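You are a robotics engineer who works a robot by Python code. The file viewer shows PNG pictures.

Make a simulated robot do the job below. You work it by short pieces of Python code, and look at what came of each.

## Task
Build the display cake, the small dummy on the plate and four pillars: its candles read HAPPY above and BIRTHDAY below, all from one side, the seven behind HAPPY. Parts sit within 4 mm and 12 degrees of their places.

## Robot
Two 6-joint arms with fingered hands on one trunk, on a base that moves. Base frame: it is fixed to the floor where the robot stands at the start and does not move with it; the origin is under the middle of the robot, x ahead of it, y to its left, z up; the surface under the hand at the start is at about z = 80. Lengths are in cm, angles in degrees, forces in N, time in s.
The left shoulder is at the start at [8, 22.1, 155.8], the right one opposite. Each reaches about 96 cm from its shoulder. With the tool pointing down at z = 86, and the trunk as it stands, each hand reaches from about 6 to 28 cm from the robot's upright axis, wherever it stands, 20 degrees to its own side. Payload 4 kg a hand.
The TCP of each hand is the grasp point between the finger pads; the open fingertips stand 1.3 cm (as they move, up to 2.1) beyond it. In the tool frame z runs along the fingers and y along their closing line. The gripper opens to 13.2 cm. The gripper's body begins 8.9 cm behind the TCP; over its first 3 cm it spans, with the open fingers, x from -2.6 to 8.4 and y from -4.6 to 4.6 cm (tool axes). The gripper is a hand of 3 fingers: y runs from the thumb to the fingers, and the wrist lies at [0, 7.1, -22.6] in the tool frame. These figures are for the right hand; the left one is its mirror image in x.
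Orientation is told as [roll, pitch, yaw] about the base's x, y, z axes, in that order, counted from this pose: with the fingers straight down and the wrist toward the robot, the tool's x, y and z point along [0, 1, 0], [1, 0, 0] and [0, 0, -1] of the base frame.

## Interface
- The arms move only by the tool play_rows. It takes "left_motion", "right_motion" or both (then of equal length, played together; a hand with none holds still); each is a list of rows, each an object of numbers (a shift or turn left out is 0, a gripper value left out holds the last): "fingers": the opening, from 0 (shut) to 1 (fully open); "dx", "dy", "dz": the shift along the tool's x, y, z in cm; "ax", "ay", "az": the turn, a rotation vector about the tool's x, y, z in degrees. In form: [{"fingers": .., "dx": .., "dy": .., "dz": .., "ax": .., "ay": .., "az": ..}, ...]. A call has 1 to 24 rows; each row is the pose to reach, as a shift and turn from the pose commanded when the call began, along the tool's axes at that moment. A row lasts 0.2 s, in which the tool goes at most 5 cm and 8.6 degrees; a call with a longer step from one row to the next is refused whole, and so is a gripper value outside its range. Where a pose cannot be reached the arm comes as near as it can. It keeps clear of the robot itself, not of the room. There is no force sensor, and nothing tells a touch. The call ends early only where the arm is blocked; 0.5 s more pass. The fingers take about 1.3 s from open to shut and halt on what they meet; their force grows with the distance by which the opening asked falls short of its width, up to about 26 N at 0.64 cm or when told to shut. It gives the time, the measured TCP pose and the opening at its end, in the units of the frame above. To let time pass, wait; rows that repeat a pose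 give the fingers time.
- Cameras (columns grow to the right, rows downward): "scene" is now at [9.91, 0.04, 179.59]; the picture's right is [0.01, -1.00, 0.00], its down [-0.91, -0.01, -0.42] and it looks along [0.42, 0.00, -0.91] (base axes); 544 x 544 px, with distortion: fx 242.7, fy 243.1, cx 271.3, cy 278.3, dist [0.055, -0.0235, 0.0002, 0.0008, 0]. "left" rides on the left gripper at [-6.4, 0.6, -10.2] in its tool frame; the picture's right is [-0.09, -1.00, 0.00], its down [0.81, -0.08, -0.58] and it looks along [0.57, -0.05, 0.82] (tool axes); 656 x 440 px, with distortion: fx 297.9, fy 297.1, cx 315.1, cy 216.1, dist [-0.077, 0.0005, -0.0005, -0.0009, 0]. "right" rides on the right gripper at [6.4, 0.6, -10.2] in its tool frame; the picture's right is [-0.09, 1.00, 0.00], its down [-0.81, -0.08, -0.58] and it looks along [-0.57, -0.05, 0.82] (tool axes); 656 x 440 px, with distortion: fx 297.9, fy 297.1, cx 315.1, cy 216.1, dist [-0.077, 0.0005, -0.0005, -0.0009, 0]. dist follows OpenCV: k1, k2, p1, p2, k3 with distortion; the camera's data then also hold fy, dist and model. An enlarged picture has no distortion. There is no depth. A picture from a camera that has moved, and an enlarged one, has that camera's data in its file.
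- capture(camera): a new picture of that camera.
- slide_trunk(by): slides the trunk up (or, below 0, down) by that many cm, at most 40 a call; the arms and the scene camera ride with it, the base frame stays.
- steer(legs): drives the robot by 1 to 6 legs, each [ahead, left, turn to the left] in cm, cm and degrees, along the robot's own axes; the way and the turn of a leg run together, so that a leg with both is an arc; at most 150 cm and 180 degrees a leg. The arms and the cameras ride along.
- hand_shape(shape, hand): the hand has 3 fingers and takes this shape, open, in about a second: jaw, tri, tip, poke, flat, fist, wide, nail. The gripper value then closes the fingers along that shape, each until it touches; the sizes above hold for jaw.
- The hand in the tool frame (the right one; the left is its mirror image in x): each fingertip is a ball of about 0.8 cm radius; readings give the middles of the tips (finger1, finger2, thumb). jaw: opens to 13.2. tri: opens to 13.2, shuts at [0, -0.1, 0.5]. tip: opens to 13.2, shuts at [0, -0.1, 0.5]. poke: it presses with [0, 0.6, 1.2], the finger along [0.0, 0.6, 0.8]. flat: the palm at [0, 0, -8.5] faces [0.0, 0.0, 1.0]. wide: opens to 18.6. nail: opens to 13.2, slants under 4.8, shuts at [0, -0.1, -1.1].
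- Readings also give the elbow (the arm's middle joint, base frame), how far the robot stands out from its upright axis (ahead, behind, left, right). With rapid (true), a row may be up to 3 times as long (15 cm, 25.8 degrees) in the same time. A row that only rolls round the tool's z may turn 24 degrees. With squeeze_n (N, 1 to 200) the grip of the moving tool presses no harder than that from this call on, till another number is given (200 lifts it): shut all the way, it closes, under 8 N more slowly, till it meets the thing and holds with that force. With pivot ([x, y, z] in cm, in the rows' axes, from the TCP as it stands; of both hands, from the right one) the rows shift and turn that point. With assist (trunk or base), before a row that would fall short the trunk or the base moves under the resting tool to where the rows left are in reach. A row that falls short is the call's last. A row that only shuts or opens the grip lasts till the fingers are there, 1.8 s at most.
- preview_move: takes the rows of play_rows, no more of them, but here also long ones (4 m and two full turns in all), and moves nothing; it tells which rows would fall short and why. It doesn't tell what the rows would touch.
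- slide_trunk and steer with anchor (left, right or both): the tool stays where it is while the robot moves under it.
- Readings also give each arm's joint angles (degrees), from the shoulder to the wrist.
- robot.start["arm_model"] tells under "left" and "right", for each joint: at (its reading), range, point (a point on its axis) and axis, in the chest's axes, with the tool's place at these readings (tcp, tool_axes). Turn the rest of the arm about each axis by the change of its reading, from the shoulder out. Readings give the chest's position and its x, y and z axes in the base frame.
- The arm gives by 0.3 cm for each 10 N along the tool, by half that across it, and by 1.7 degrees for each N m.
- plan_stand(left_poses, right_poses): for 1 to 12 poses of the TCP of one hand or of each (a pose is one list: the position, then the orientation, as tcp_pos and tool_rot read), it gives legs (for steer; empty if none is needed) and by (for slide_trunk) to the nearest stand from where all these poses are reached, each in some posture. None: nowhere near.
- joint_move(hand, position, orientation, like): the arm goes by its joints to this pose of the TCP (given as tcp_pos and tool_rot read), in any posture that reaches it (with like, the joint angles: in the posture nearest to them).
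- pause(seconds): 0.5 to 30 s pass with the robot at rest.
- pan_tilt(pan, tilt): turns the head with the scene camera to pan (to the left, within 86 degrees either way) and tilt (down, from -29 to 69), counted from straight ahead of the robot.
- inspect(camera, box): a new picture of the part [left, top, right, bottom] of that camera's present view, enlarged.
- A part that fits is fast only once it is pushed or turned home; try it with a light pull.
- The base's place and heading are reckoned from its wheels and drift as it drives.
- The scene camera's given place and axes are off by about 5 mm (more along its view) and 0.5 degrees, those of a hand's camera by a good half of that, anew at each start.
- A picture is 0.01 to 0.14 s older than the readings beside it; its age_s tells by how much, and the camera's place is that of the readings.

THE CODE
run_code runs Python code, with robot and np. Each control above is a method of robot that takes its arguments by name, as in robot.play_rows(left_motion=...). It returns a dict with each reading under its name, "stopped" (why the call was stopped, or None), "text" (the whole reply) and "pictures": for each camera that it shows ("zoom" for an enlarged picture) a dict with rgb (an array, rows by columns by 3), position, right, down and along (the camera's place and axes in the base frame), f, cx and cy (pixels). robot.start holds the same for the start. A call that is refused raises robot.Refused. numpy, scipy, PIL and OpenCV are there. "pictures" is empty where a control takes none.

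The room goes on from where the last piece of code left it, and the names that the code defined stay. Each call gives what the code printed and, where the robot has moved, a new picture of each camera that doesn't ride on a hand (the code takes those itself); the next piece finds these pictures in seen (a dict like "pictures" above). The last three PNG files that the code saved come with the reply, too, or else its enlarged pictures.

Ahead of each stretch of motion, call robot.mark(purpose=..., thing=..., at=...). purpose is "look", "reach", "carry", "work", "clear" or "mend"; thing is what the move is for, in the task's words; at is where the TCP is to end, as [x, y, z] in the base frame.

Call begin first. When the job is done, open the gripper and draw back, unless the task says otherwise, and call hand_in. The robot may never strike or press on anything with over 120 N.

Request:
begin()

```text
The code runs in /workdir/runs/start0.
t: 0.0
left_tcp_pos: [63.96, 23.16, 98.59]
left_tool_rot: [-0.1, 0.1, 0.0]
left_finger_gap: 13.16
left_shape: jaw
left_fingertips: [[-1.15, 7.4, 0.54], [1.1, 7.41, 0.46], [0.0, -7.53, 0.38]]
left_joint angles: [1.0, 49.0, 0.0, 25.6, -0.7, -114.5, -1.1]
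left_elbow: [39.01, 22.58, 133.9]
right_tcp_pos: [60.14, -22.01, 94.32]
right_tool_rot: [-0.1, 0.0, 0.1]
right_finger_gap: 13.16
right_shape: jaw
right_fingertips: [[1.17, 7.41, 0.46], [-1.17, 7.39, 0.52], [0.03, -7.52, 0.45]]
right_joint angles: [0.0, 38.7, 0.0, 37.4, 0.0, -116.0, 0.0]
right_elbow: [34.49, -22.06, 129.03]
trunk travel left (down, up): [-81.1, 2.9]
robot x, y, heading: [-0.07, -0.11, 0.2]
stands out: [76.7, 29.0, 29.4, 29.2]
chest position: [0.53, 0.05, 155.7]
chest axes: [[1.0, 0.0, -0.0038], [0.0, 1.0, 0.0], [0.0038, 0.0, 1.0]]
head pan, tilt: [0.3, 64.9]
at 0 s; pictures: scene
```

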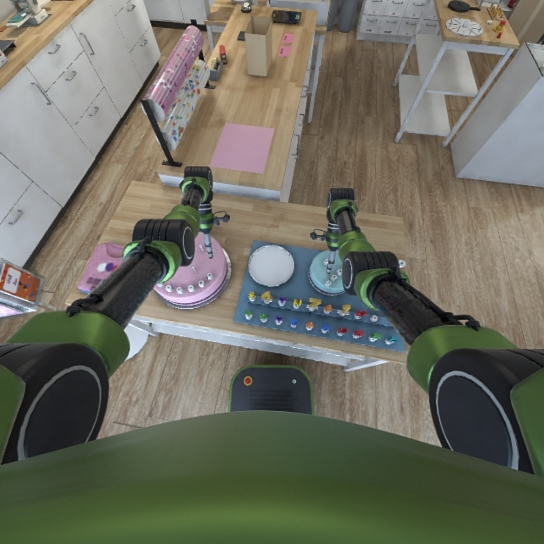

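```python
import json
print(robot.start.keys())
print(robot.start['text'])
print(json.dumps(robot.start['arm_model'],default=str))
from PIL import Image
r1=robot.inspect(camera='scene',box=[140,210,250,320])
r2=robot.inspect(camera='scene',box=[230,230,340,340])
r3=robot.inspect(camera='scene',box=[310,240,420,360])
for r in (r1,r2,r3):
    print(r['text'])
    print({k:(v if k!='rgb' else v.shape) for k,v in r['pictures']['zoom'].items()})
```

```text
dict_keys(['stopped', 'text', 't', 'left_tcp_pos', 'left_tool_rot', 'left_finger_gap', 'left_shape', 'left_fingertips', 'left_joint angles', 'left_elbow', 'right_tcp_pos', 'right_tool_rot', 'right_finger_gap', 'right_shape', 'right_fingertips', 'right_joint angles', 'right_elbow', 'trunk travel left (down, up)', 'robot x, y, heading', 'stands out', 'chest position', 'chest axes', 'head pan, tilt', 'pictures', 'arm_model'])
t: 0.0
left_tcp_pos: [63.96, 23.16, 98.59]
left_tool_rot: [-0.1, 0.1, 0.0]
left_finger_gap: 13.16
left_shape: jaw
left_fingertips: [[-1.15, 7.4, 0.54], [1.1, 7.41, 0.46], [0.0, -7.53, 0.38]]
left_joint angles: [1.0, 49.0, 0.0, 25.6, -0.7, -114.5, -1.1]
left_elbow: [39.01, 22.58, 133.9]
right_tcp_pos: [60.14, -22.01, 94.32]
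right_tool_rot: [-0.1, 0.0, 0.1]
right_finger_gap: 13.16
right_shape: jaw
right_fingertips: [[1.17, 7.41, 0.46], [-1.17, 7.39, 0.52], [0.03, -7.52, 0.45]]
right_joint angles: [0.0, 38.7, 0.0, 37.4, 0.0, -116.0, 0.0]
right_elbow: [34.49, -22.06, 129.03]
trunk travel left (down, up): [-81.1, 2.9]
robot x, y, heading: [-0.07, -0.11, 0.2]
stands out: [76.7, 29.0, 29.4, 29.2]
chest position: [0.53, 0.05, 155.7]
chest axes: [[1.0, 0.0, -0.0038], [0.0, 1.0, 0.0], [0.0038, 0.0, 1.0]]
head pan, tilt: [0.3, 64.9]
{"left": {"at": [1.02, 48.99, 0.0, 25.65, -0.71, -114.51, -1.08], "range": [[-107.0, 107.0], [-66.0, 124.0], [0.0, 0.0], [2.0, 147.0], [-164.0, 164.0], [-115.0, 115.0], [-172.0, 172.0]], "point": [[7.37, 22.08, 10.4], [7.41, 22.08, 0.04], [15.93, 22.23, -7.31], [38.28, 22.63, -21.58], [47.85, 22.8, -28.11], [70.29, 23.2, -34.18], [65.83, 23.2, -39.57]], "axis": [[-0.0038, 0.0, 1.0], [0.0178, -0.9998, 0.0], [0.0, 0.0, 0.0], [0.0178, -0.9998, 0.0], [-0.9651, -0.0172, 0.2613], [0.0145, -0.9998, -0.012], [0.6382, 0.0, 0.7699]], "slides": [false, false, false, false, false, false, false], "tcp": [63.36, 23.2, -56.79], "tool_axes": [[0.0, 1.0, 0.0], [1.0, 0.0, 0.006], [0.006, 0.0, -1.0]]}, "right": {"at": [0.0, 38.7, 0.0, 37.44, -0.01, -116.0, 0.0], "range": [[-107.0, 107.0], [-66.0, 124.0], [0.0, 0.0], [2.0, 147.0], [-164.0, 164.0], [-115.0, 115.0], [-172.0, 172.0]], "point": [[7.37, -22.09, 10.4], [7.41, -22.09, 0.04], [14.48, -22.09, -8.71], [33.92, -22.09, -26.75], [43.66, -22.09, -33.02], [66.26, -22.09, -38.51], [61.8, -22.09, -43.9]], "axis": [[0.0038, 0.0, -1.0], [0.0, -1.0, 0.0], [0.0, 0.0, 0.0], [0.0, -1.0, 0.0], [0.9718, 0.0, -0.2359], [0.0, -1.0, 0.0001], [-0.638, -0.0001, -0.7701]], "slides": [false, false, false, false, false, false, false], "tcp": [59.33, -22.09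, -61.11], "tool_axes": [[0.0, 1.0, -0.0001], [1.0, 0.0, 0.0063], [0.0063, -0.0001, -1.0]]}}
4.97 times; it has an f, cx and cy of its own
{'position': array([9.9100e+00, 4.0000e-02, 1.7959e+02]), 'right': array([ 0.0057, -1.    ,  0.    ]), 'down': array([-0.907 , -0.0052, -0.421 ]), 'along': array([ 0.421 ,  0.0024, -0.9071]), 'f': 1206.8, 'cx': 647.1, 'cy': 337.4, 'age_s': 0.032, 'rgb': (544, 544, 3)}
4.96 times; it has an f, cx and cy of its own
{'position': array([9.9100e+00, 4.0000e-02, 1.7959e+02]), 'right': array([ 0.0057, -1.    ,  0.    ]), 'down': array([-0.907 , -0.0052, -0.421 ]), 'along': array([ 0.421 ,  0.0024, -0.9071]), 'f': 1204.0, 'cx': 204.6, 'cy': 238.9, 'age_s': 0.032, 'rgb': (544, 544, 3)}
4.57 times; it has an f, cx and cy of its own
{'position': array([9.9100e+00, 4.0000e-02, 1.7959e+02]), 'right': array([ 0.0057, -1.    ,  0.    ]), 'down': array([-0.907 , -0.0052, -0.421 ]), 'along': array([ 0.421 ,  0.0024, -0.9071]), 'f': 1108.6, 'cx': -149.4, 'cy': 174.2, 'age_s': 0.032, 'rgb': (544, 544, 3)}
at 0 s; pictures: 002_zoom.png, 003_zoom.png, 004_zoom.png
```

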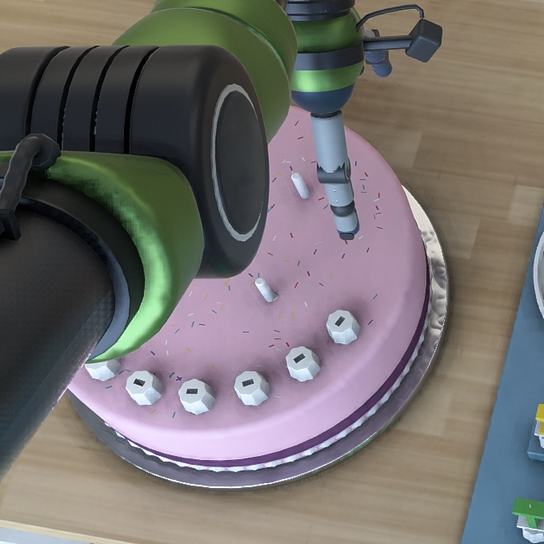

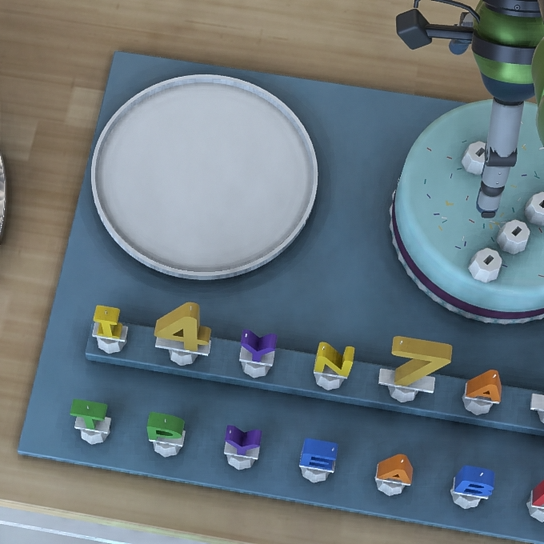

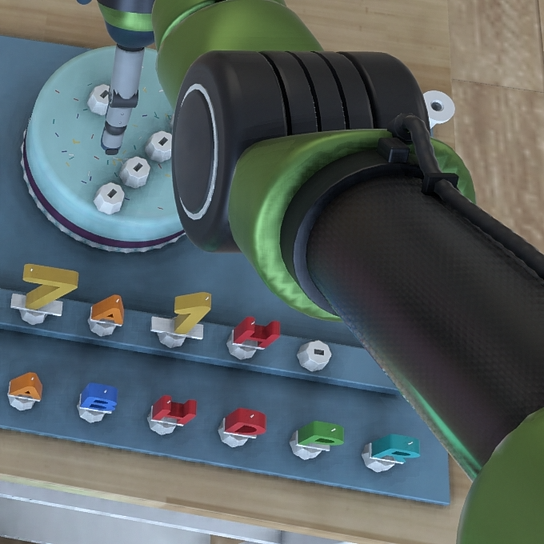

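```python
import cv2
def save(p,name):
    Image.fromarray(np.asarray(p['rgb']).astype(np.uint8)).save(name)
rl=robot.capture(camera='left'); rr=robot.capture(camera='right'); rs=robot.capture(camera='scene')
L0=rl['pictures']['left'];R0=rr['pictures']['right'];S0=rs['pictures']['scene']
for p in (L0,R0,S0): print({k:(v if k!='rgb' else v.shape) for k,v in p.items()})
def up(p,name,s=2):
    im=cv2.resize(np.asarray(p['rgb']),None,fx=s,fy=s,interpolation=cv2.INTER_CUBIC)
    Image.fromarray(im).save(name)
up(L0,'l.png');up(R0,'r.png');up(S0,'s.png')
```

```text
{'position': array([ 64.69,  16.84, 108.59]), 'right': array([-0.9958, -0.0922,  0.0016]), 'down': array([-0.0745,  0.8141,  0.5759]), 'along': array([-0.0544,  0.5734, -0.8175]), 'f': 297.9, 'cx': 315.1, 'cy': 216.1, 'fy': 297.1, 'dist': array([-0.077 ,  0.0005, -0.0005, -0.0009,  0.    ]), 'model': 'radial', 'age_s': 0.037, 'rgb': (440, 656, 3)}
{'position': array([ 60.64, -15.55, 104.37]), 'right': array([ 0.9958, -0.0917, -0.0018]), 'down': array([-0.0739, -0.8142,  0.5759]), 'along': array([-0.0543, -0.5733, -0.8175]), 'f': 297.9, 'cx': 315.1, 'cy': 216.1, 'fy': 297.1, 'dist': array([-0.077 ,  0.0005, -0.0005, -0.0009,  0.    ]), 'model': 'radial', 'age_s': 0.022, 'rgb': (440, 656, 3)}
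{'position': array([9.9100e+00, 4.0000e-02, 1.7959e+02]), 'right': array([ 0.0057, -1.    ,  0.    ]), 'down': array([-0.907 , -0.0052, -0.421 ]), 'along': array([ 0.421 ,  0.0024, -0.9071]), 'f': 242.7, 'cx': 271.3, 'cy': 278.3, 'fy': 243.1, 'dist': array([ 0.055 , -0.0235,  0.0002,  0.0008,  0.    ]), 'model': 'radial', 'age_s': 0.032, 'rgb': (544, 544, 3)}
at 0 s; pictures: l.png, r.png, s.png
```

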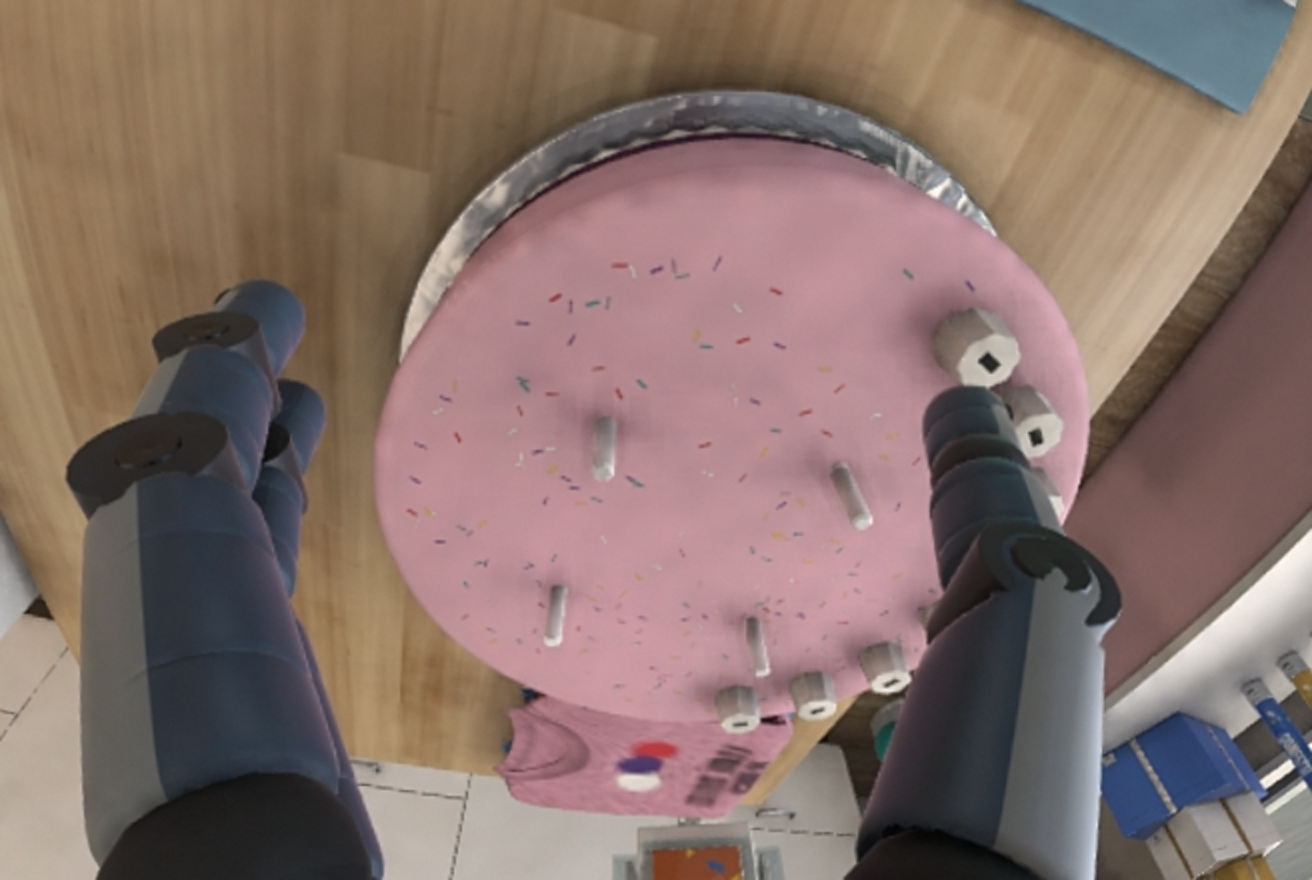

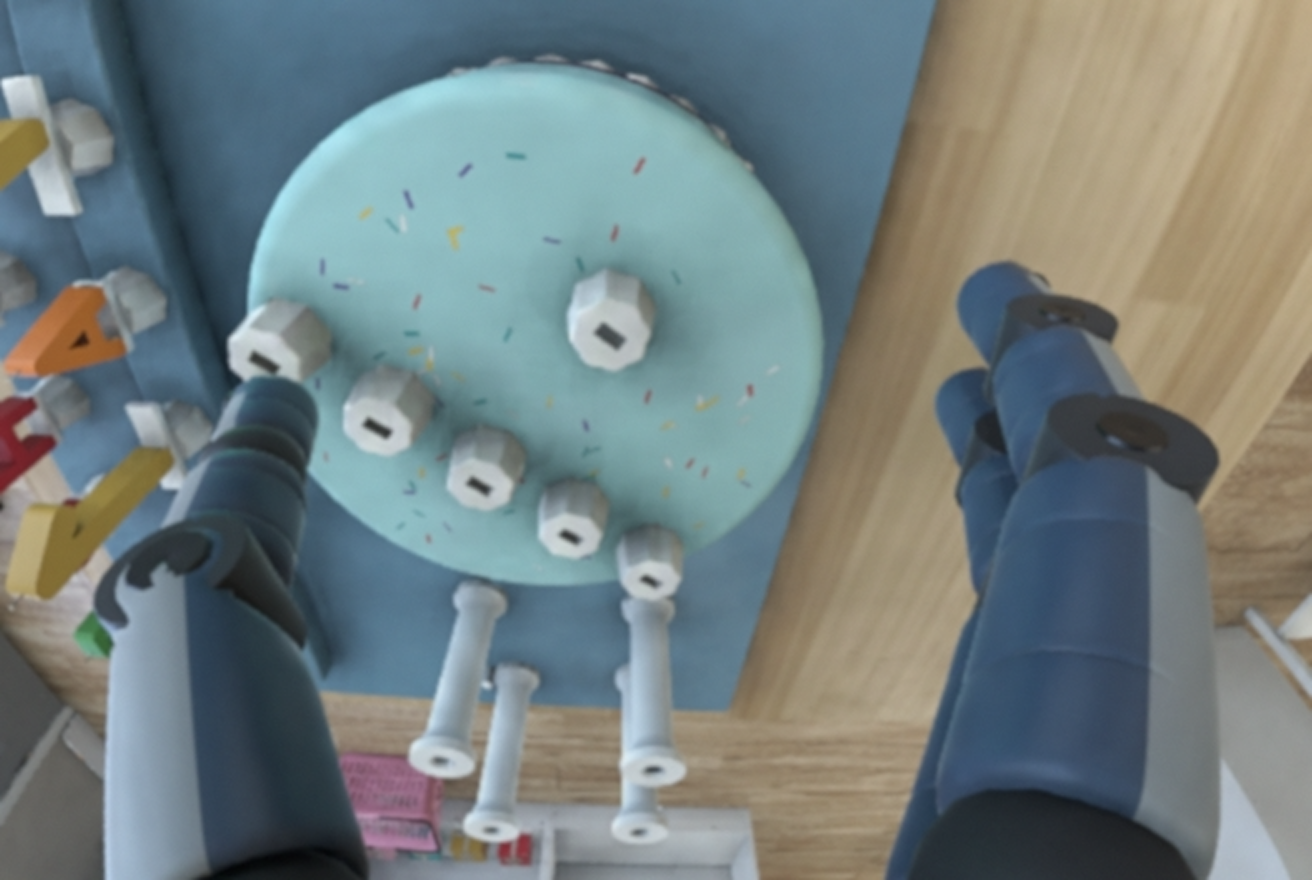

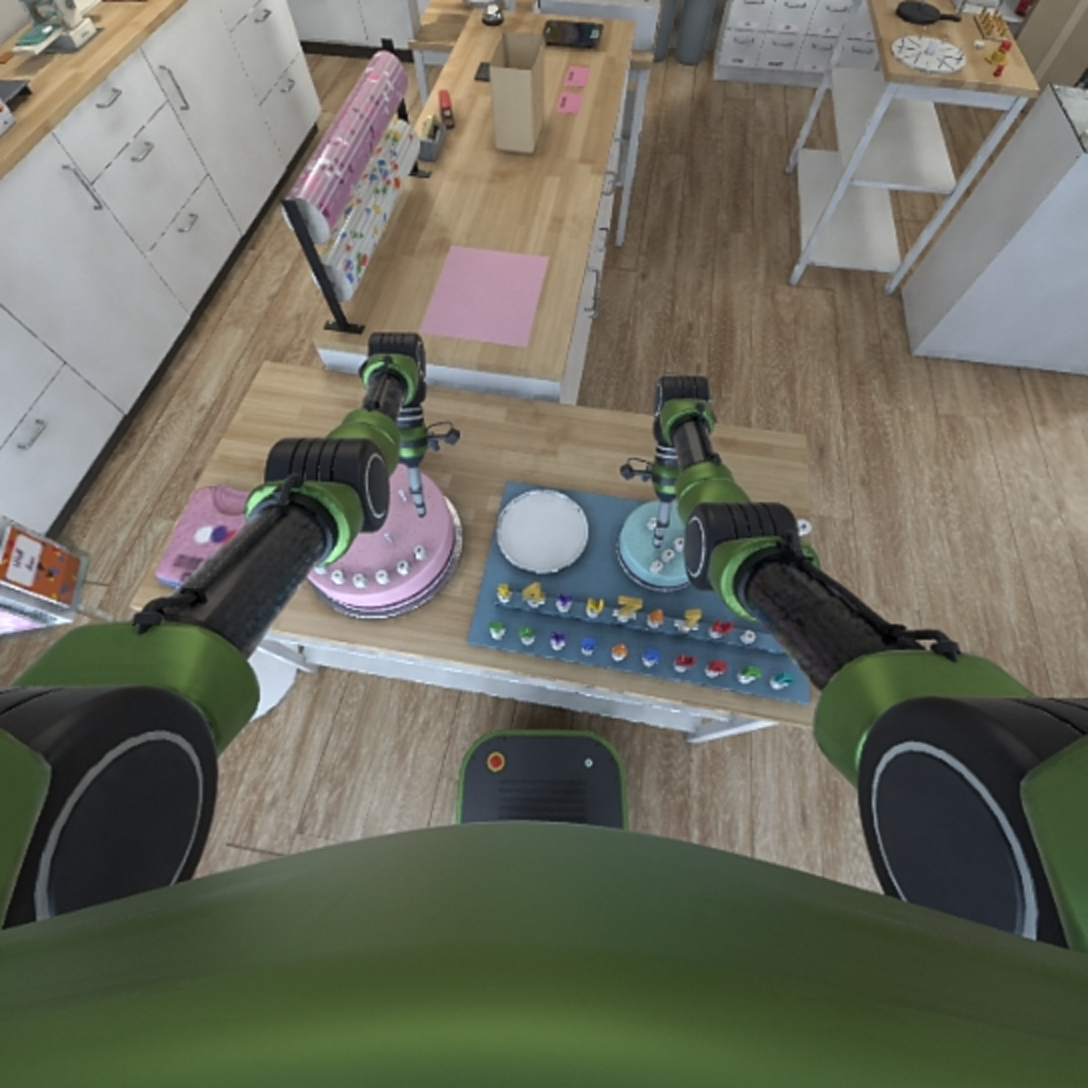

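```python
def insp(cam,box,name=None,s=2):
    r=robot.inspect(camera=cam,box=[int(b) for b in box]); p=r['pictures']['zoom']
    if name: up(p,name,s)
    return p
Z1=insp('scene',[238,280,303,345],'z1.png')
Z2=insp('scene',[290,285,355,350],'z2.png')
Z3=insp('scene',[340,295,405,360],'z3.png')
print(Z1['f'],Z1['rgb'].shape)
```

```text
2033.2 (544, 544, 3)
at 0 s; pictures: z1.png, z2.png, z3.png
```

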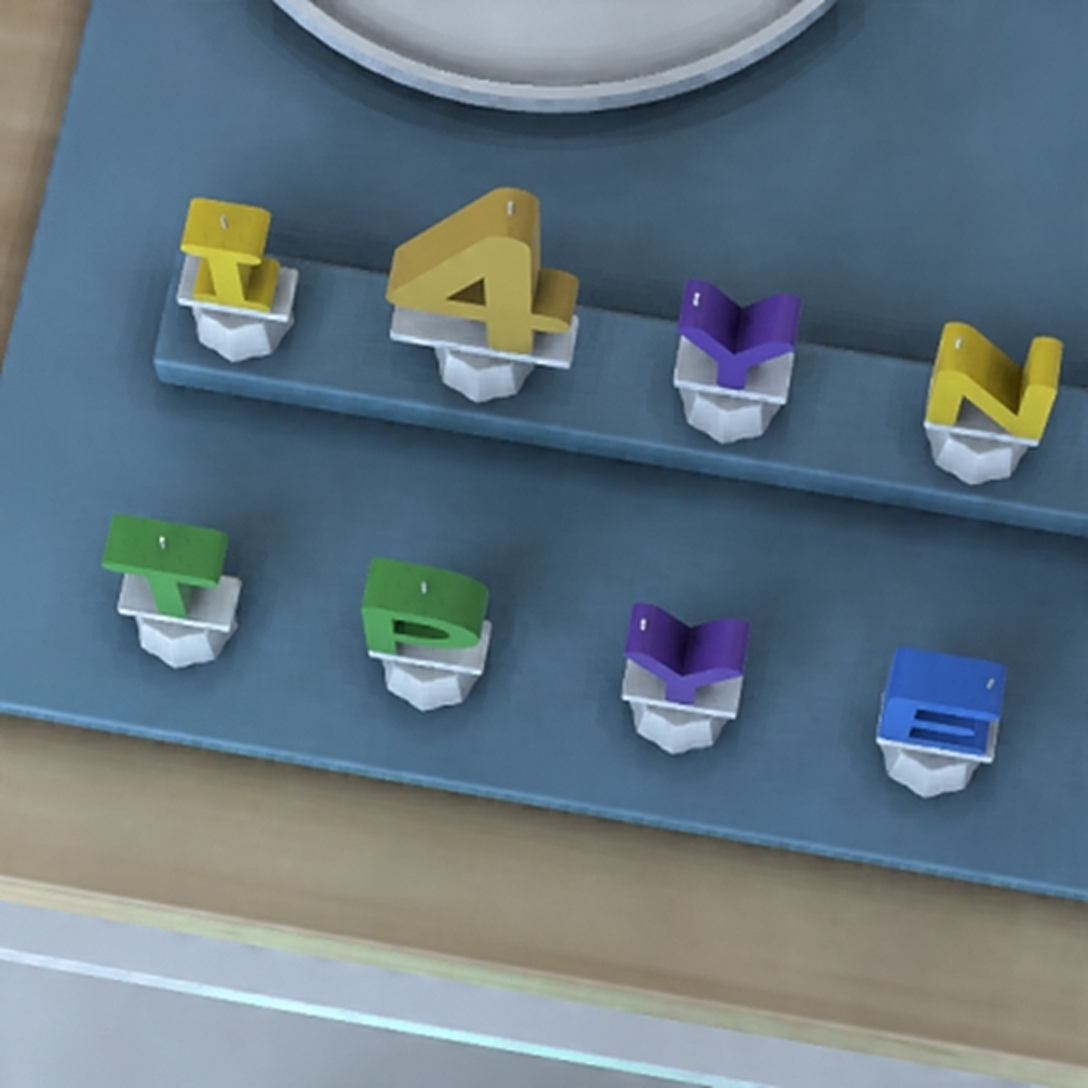

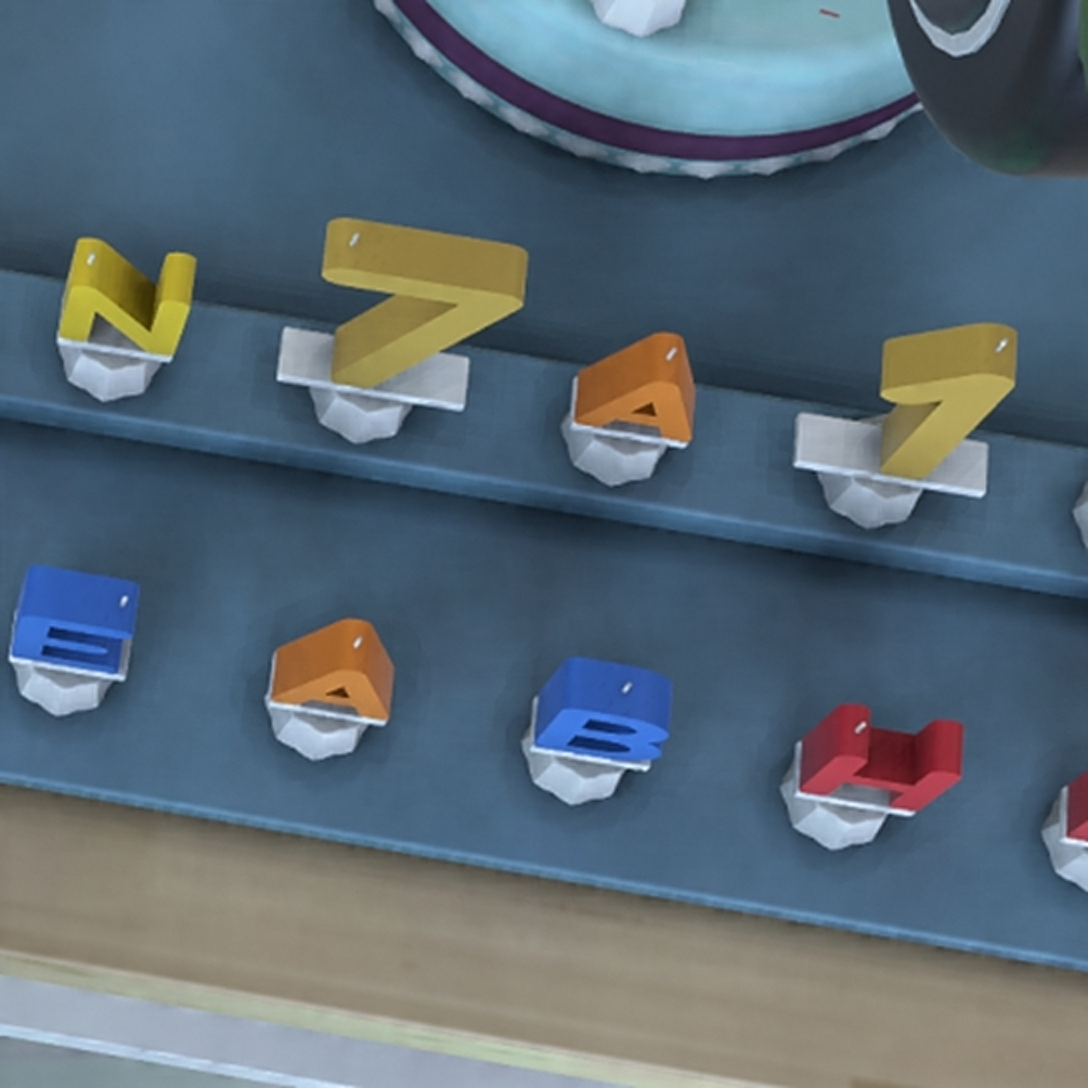

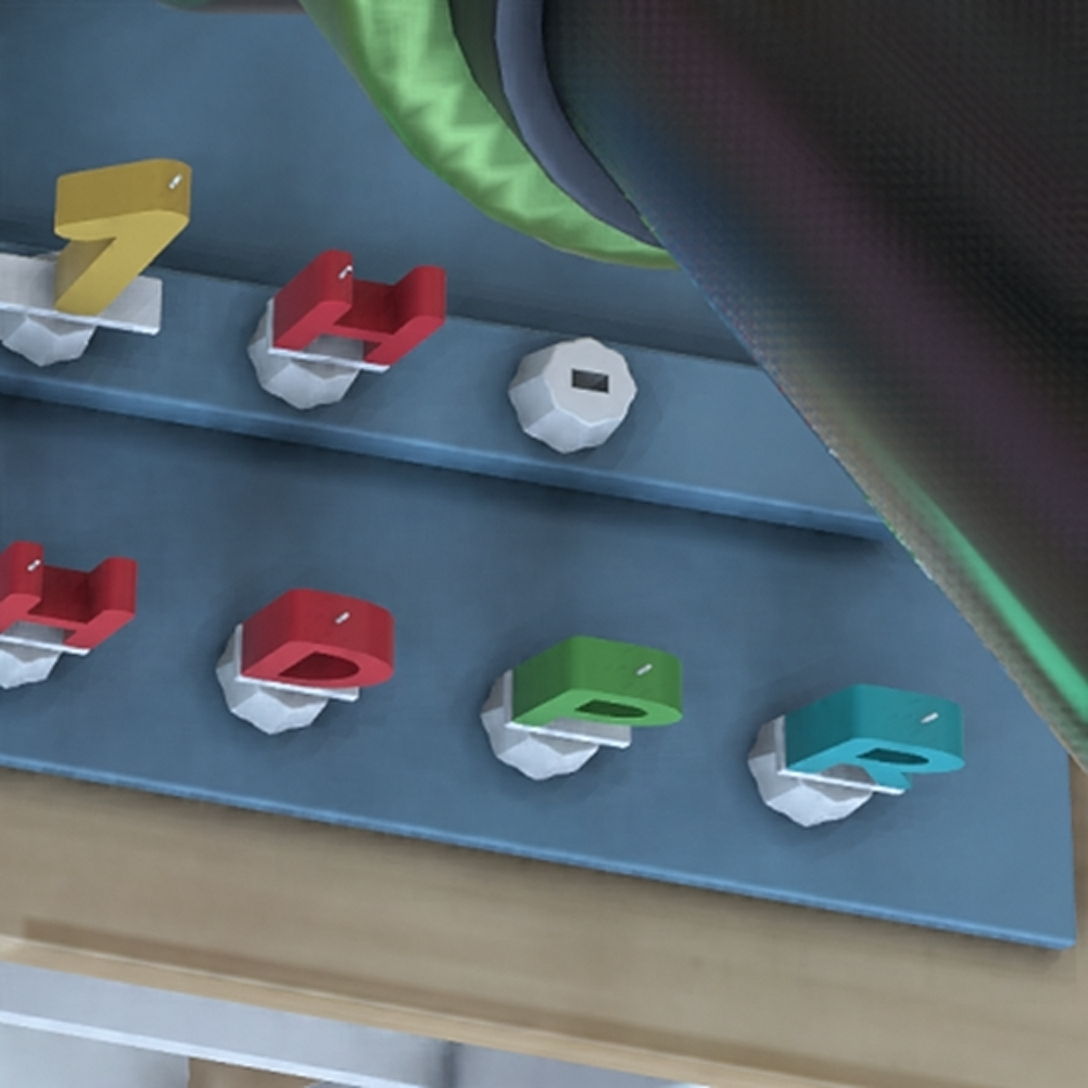

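```python
Z4=insp('scene',[150,235,235,320],'z4.png')
Z5=insp('scene',[240,232,305,297],'z5.png')
Z6=insp('scene',[300,240,360,300],'z6.png')
```

```text
at 0 s; pictures: z4.png, z5.png, z6.png
```

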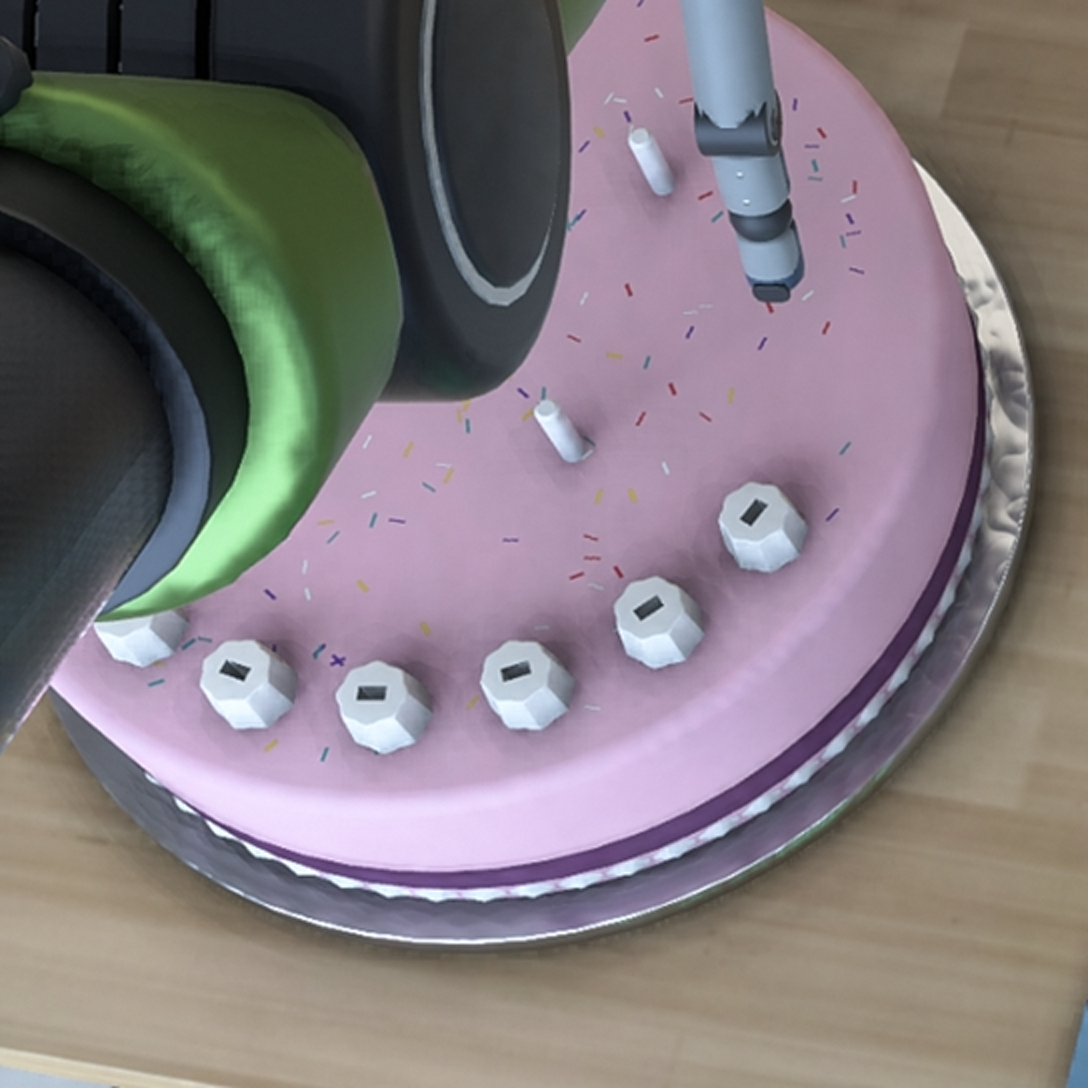

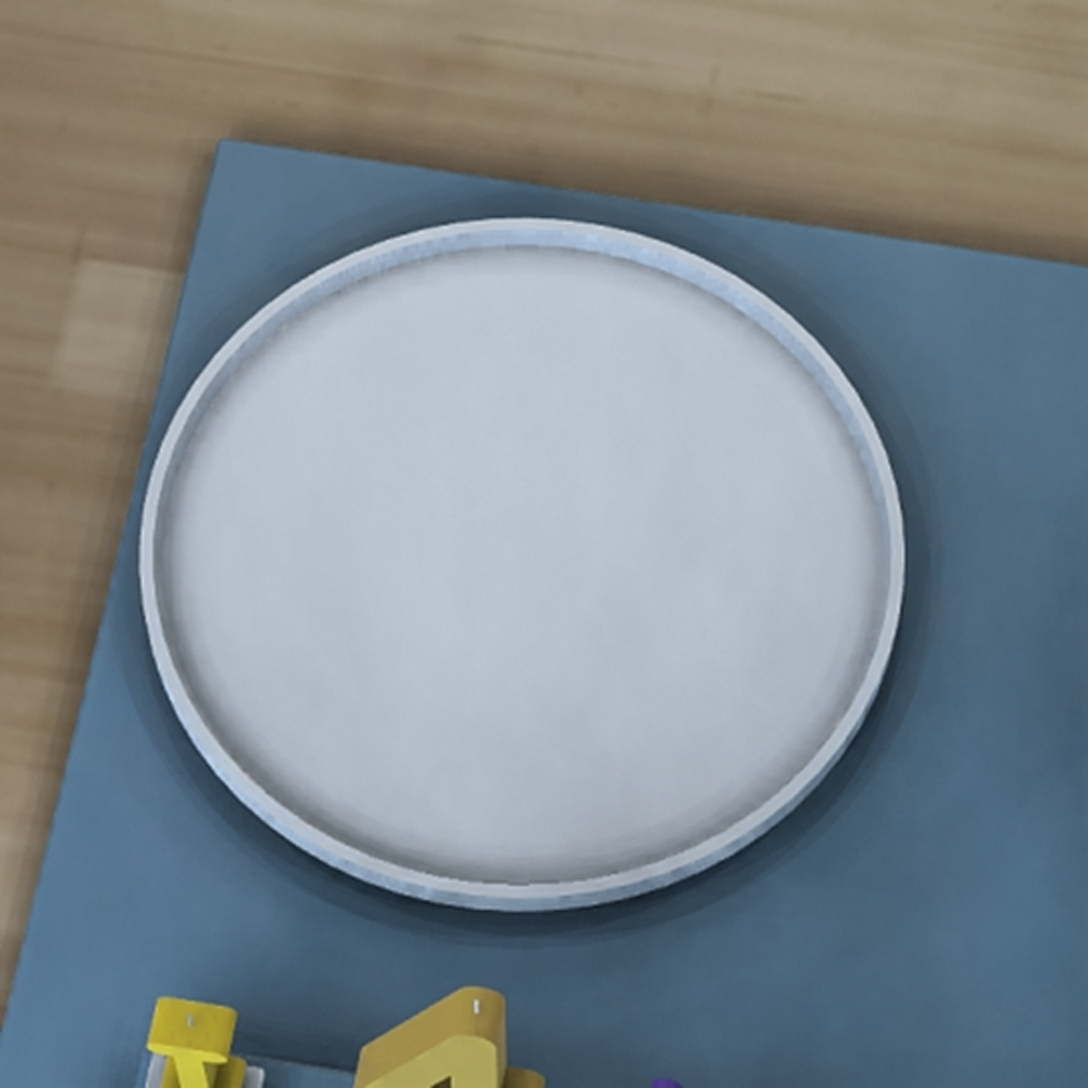

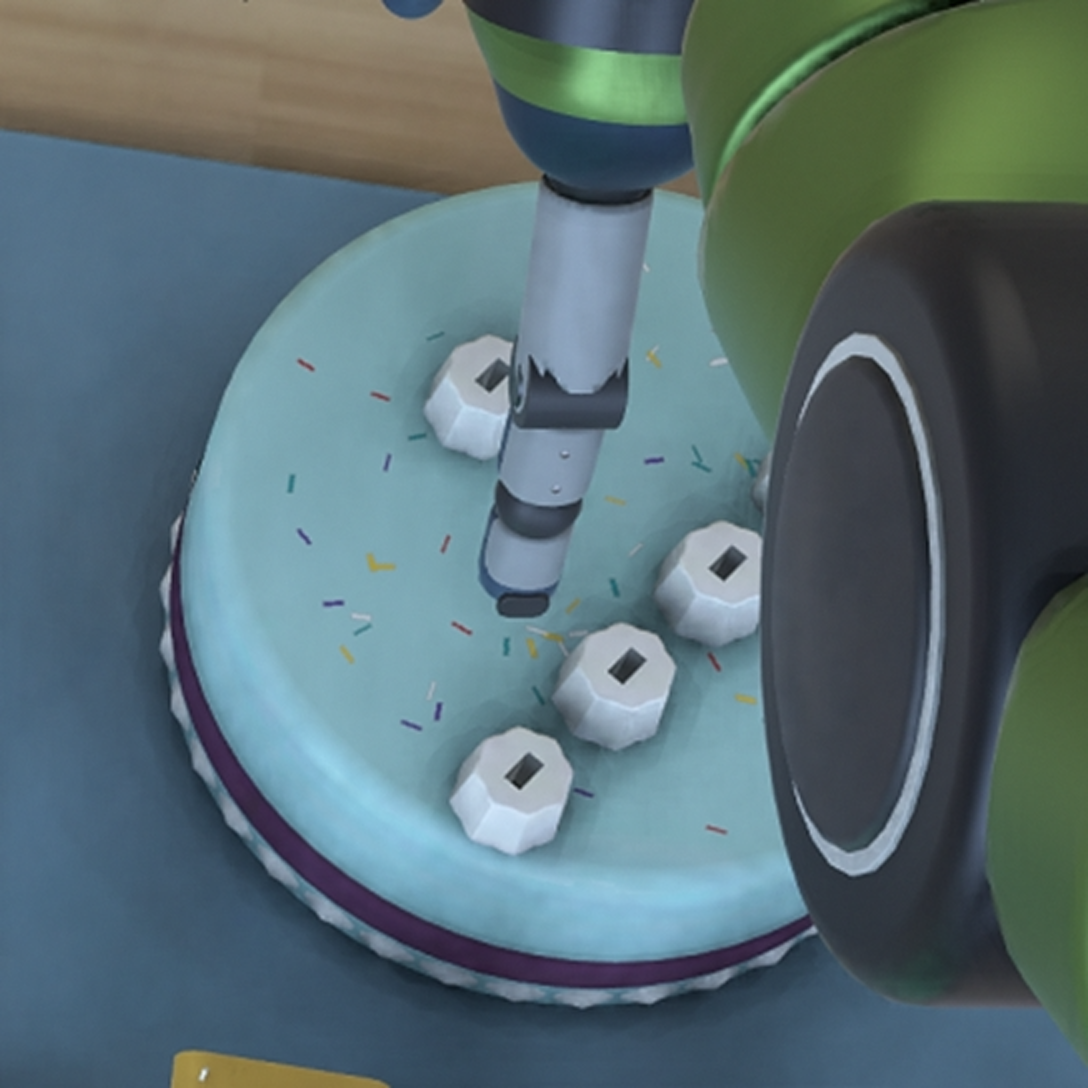

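```python
Z7=insp('right',[100,110,360,310],'z7.png')
Z8=insp('right',[190,270,370,435],'z8.png')
Z9=insp('left',[250,130,560,385],'z9.png')
for z in (Z7,Z8,Z9): print(z['rgb'].shape,z['f'],z['cx'],z['cy'])
```

```text
(444, 656, 3) 624.2 518.2 235.4
(444, 656, 3) 734.3 420.7 -133.9
(444, 656, 3) 472.0 166.1 146.5
at 0 s; pictures: z7.png, z8.png, z9.png
```

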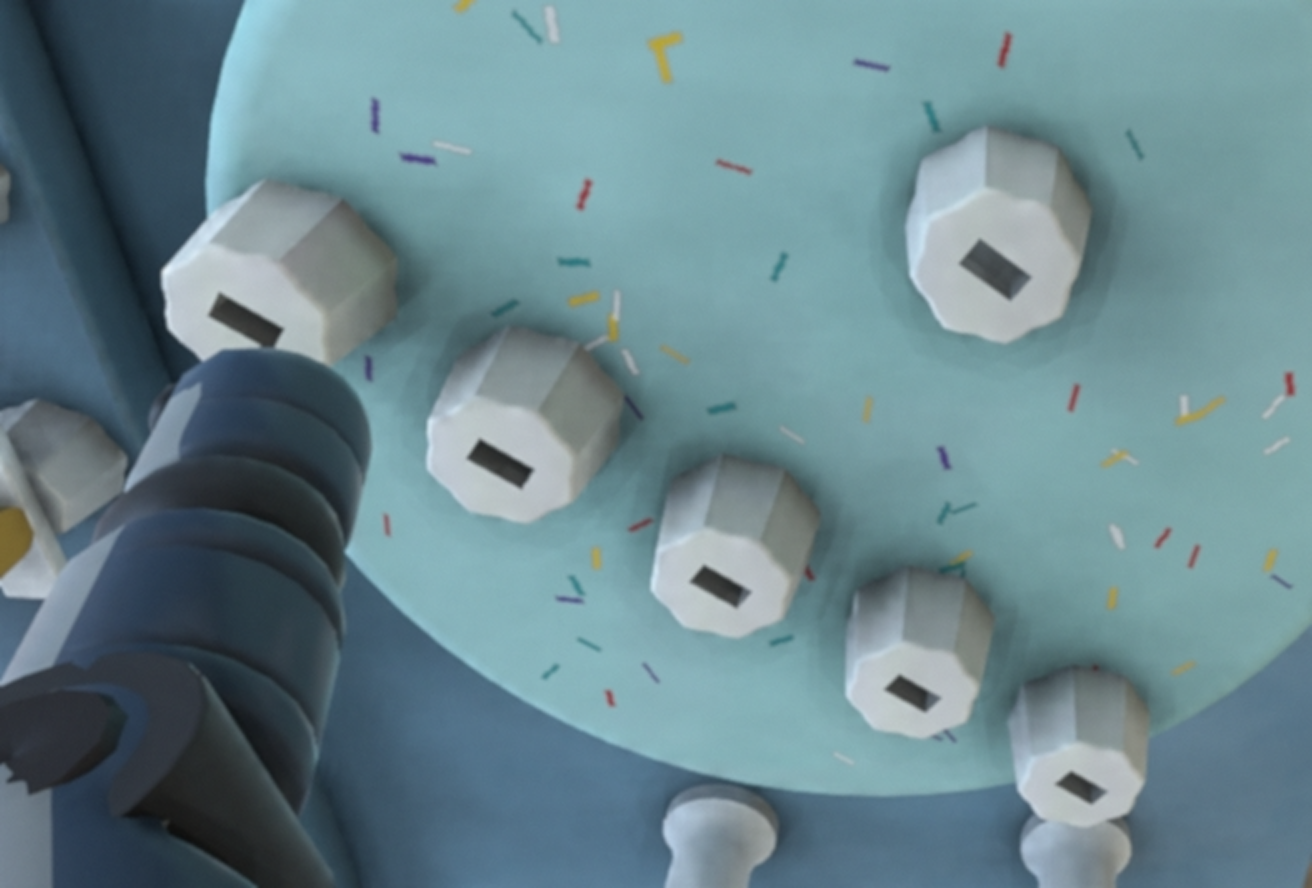

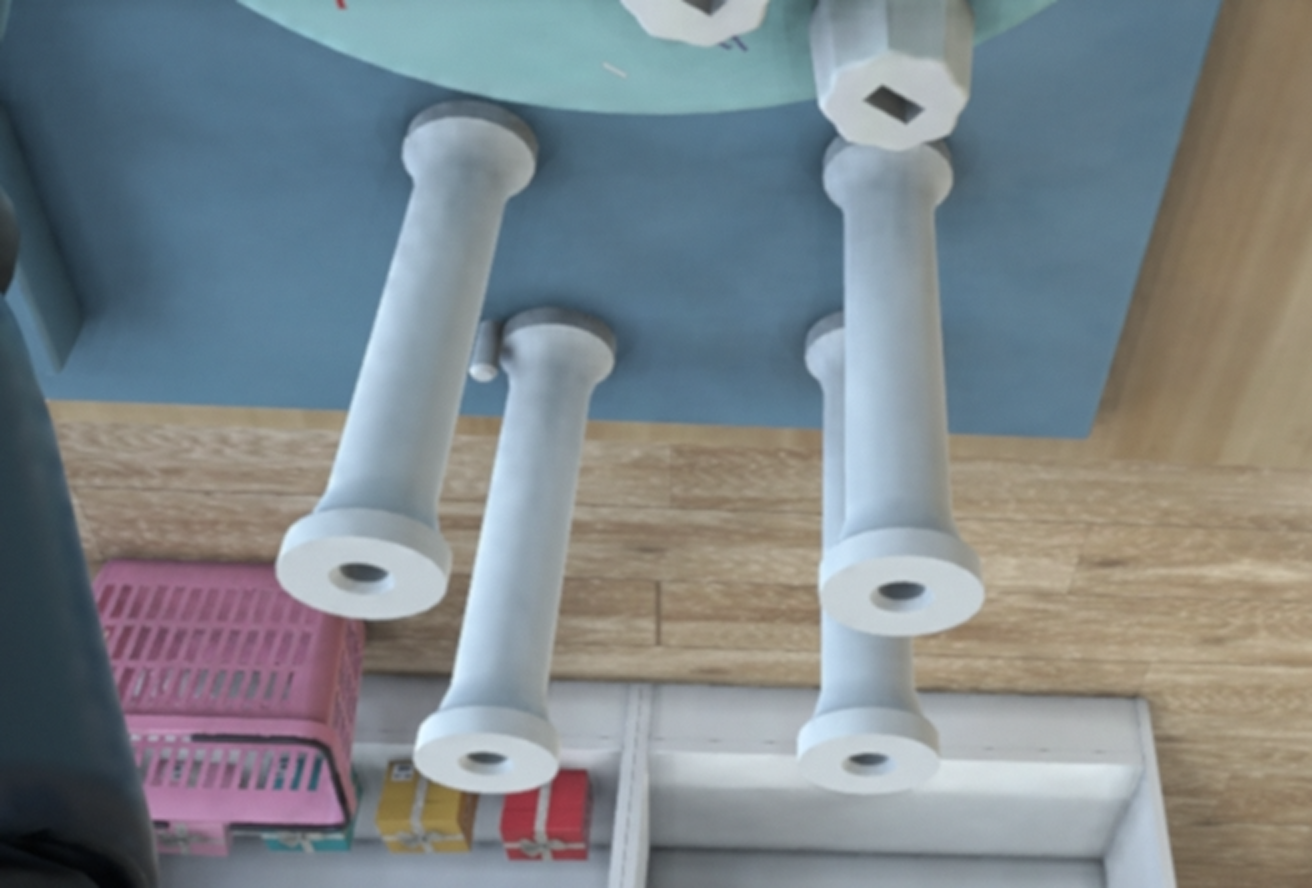

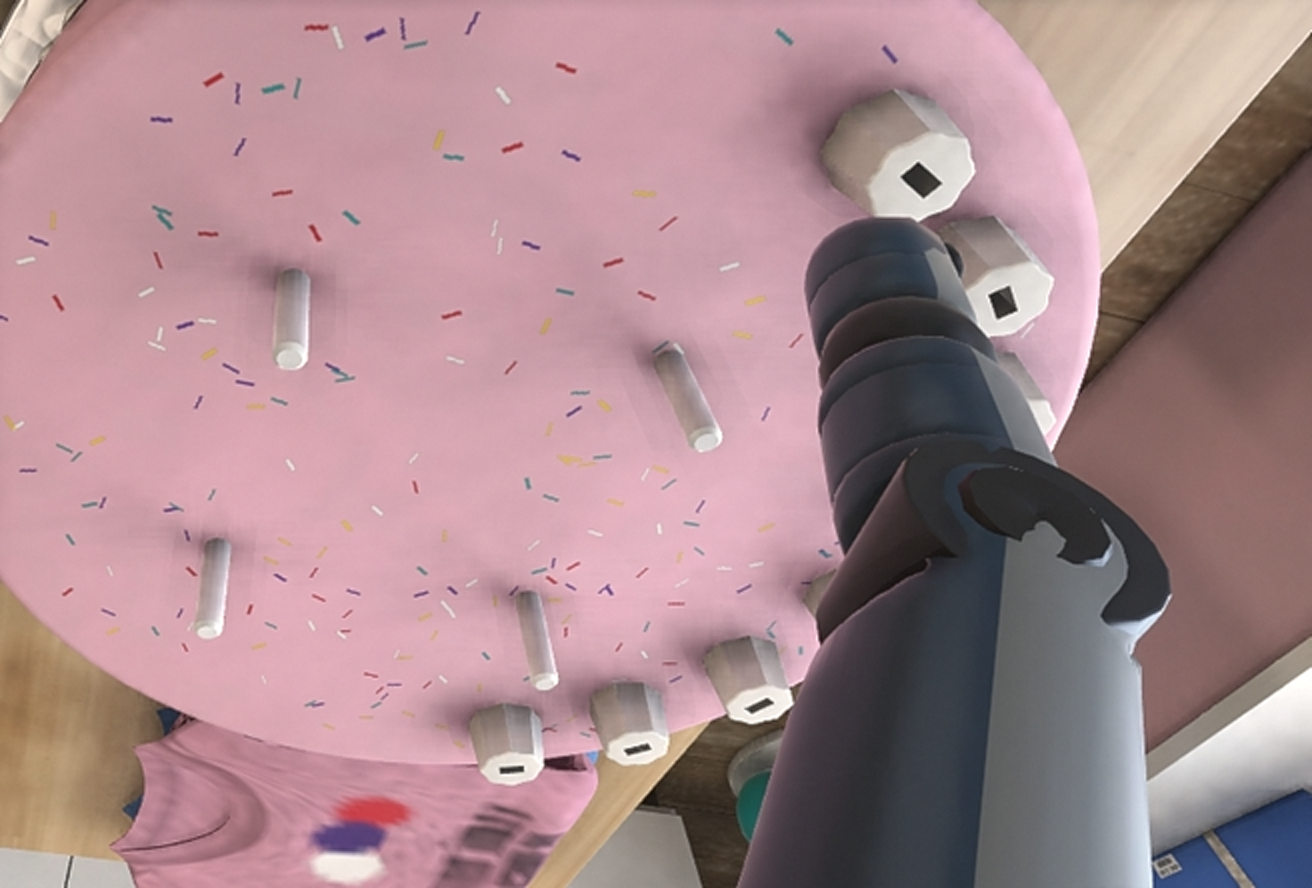

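```python
np.set_printoptions(precision=2,suppress=True,linewidth=160)
from scipy.spatial.transform import Rotation as Rot
from scipy.optimize import least_squares
def camR(p): return np.array([p['right'],p['down'],p['along']],float).T
def ray(p,uv,s=2):
    u=(uv[0]+0.5)/s-0.5; v=(uv[1]+0.5)/s-0.5
    if 'dist' in p:
        K=np.array([[p['f'],0,p['cx']],[0,p['fy'],p['cy']],[0,0,1]])
        x,y=cv2.undistortPoints(np.array([[[u,v]]],float),K,np.array(p['dist'],float))[0,0]
    else: x=(u-p['cx'])/p['f']; y=(v-p['cy'])/p['f']
    d=camR(p)@np.array([x,y,1.]); return np.array(p['position'],float),d/np.linalg.norm(d)
def onz(p,uv,z,s=2):
    o,d=ray(p,uv,s); return o+d*(z-o[2])/d[2]
def proj(p,X,s=2):
    X=np.atleast_2d(X); c=(X-p['position'])@camR(p)
    if 'dist' in p:
        K=np.array([[p['f'],0,p['cx']],[0,p['fy'],p['cy']],[0,0,1]])
        uv=cv2.projectPoints(c.astype(float),np.zeros(3),np.zeros(3),K,np.array(p['dist'],float))[0][:,0]
    else: uv=c[:,:2]/c[:,2:]*p['f']+[p['cx'],p['cy']]
    return ((uv+0.5)*s-0.5).squeeze()
def tri(*obs):
    A=np.zeros((3,3));b=np.zeros(3);rs=[]
    for p,uv in obs:
        o,d=ray(p,uv); M=np.eye(3)-np.outer(d,d); A+=M;b+=M@o;rs.append((o,M))
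    X=np.linalg.solve(A,b); return X,[round(float(np.linalg.norm(M@(X-o))),2) for o,M in rs]
print('peg far-right top',tri((Z4,(640,135)),(Z9,(290,356))))
print('peg near-right top',tri((Z4,(547,409)),(Z9,(705,440))))
print('hold8',tri((Z4,(754,512)),(Z9,(921,180))))
print('hold7',tri((Z4,(648,607)),(Z9,(1002,302))))
print('hold3',tri((Z4,(137,607)),(Z9,(760,706))))
print('sprinkle',tri((Z4,(845,448)),(Z9,(784,37))), tri((Z4,(832,515)),(Z9,(889,53))),tri((Z4,(826,328)),(Z9,(566,68))))
print('small h1',tri((Z6,(524,771)),(Z7,(246,320))))
print('small h2',tri((Z6,(627,666)),(Z7,(500,464))))
print('small h3',tri((Z6,(727,563)),(Z7,(720,586))))
print('small 7',tri((Z6,(493,375)),(Z7,(995,269))))
print('sprinkle',tri((Z6,(461,628)),(Z7,(584,194))),tri((Z6,(445,544)),(Z7,(733,167))),tri((Z6,(387,462)),(Z7,(871,65))))
Z10=insp('scene',[375,240,435,300],'z10.png')
Z11=insp('right',[0,0,200,200],'z11.png')
```

```text
peg far-right top (array([64.57, 29.62, 93.28]), [0.33, 0.33])
peg near-right top (array([54.83, 31.42, 92.92]), [0.24, 0.24])
hold8 (array([51.98, 24.97, 91.71]), [0.14, 0.14])
hold7 (array([48.73, 27.85, 91.61]), [0.19, 0.19])
hold3 (array([48.58, 43.65, 91.66]), [0.14, 0.14])
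sprinkle (array([55.03, 22.78, 90.18]), [0.1, 0.1]) (array([52.7 , 22.97, 90.05]), [0.12, 0.12]) (array([59.3 , 23.77, 90.37]), [0.12, 0.12])
small h1 (array([ 49.67, -22.57,  90.01]), [0.25, 0.25])
small h2 (array([ 52.21, -25.12,  90.  ]), [0.27, 0.27])
small h3 (array([ 54.78, -27.67,  89.94]), [0.28, 0.28])
small 7 (array([ 59.54, -22.72,  90.14]), [0.3, 0.3])
sprinkle (array([ 53.93, -21.86,  88.48]), [0.25, 0.25]) (array([ 56.05, -21.65,  88.54]), [0.26, 0.26]) (array([ 58.12, -20.44,  88.69]), [0.26, 0.26])
at 0 s; pictures: z10.png, z11.png
```

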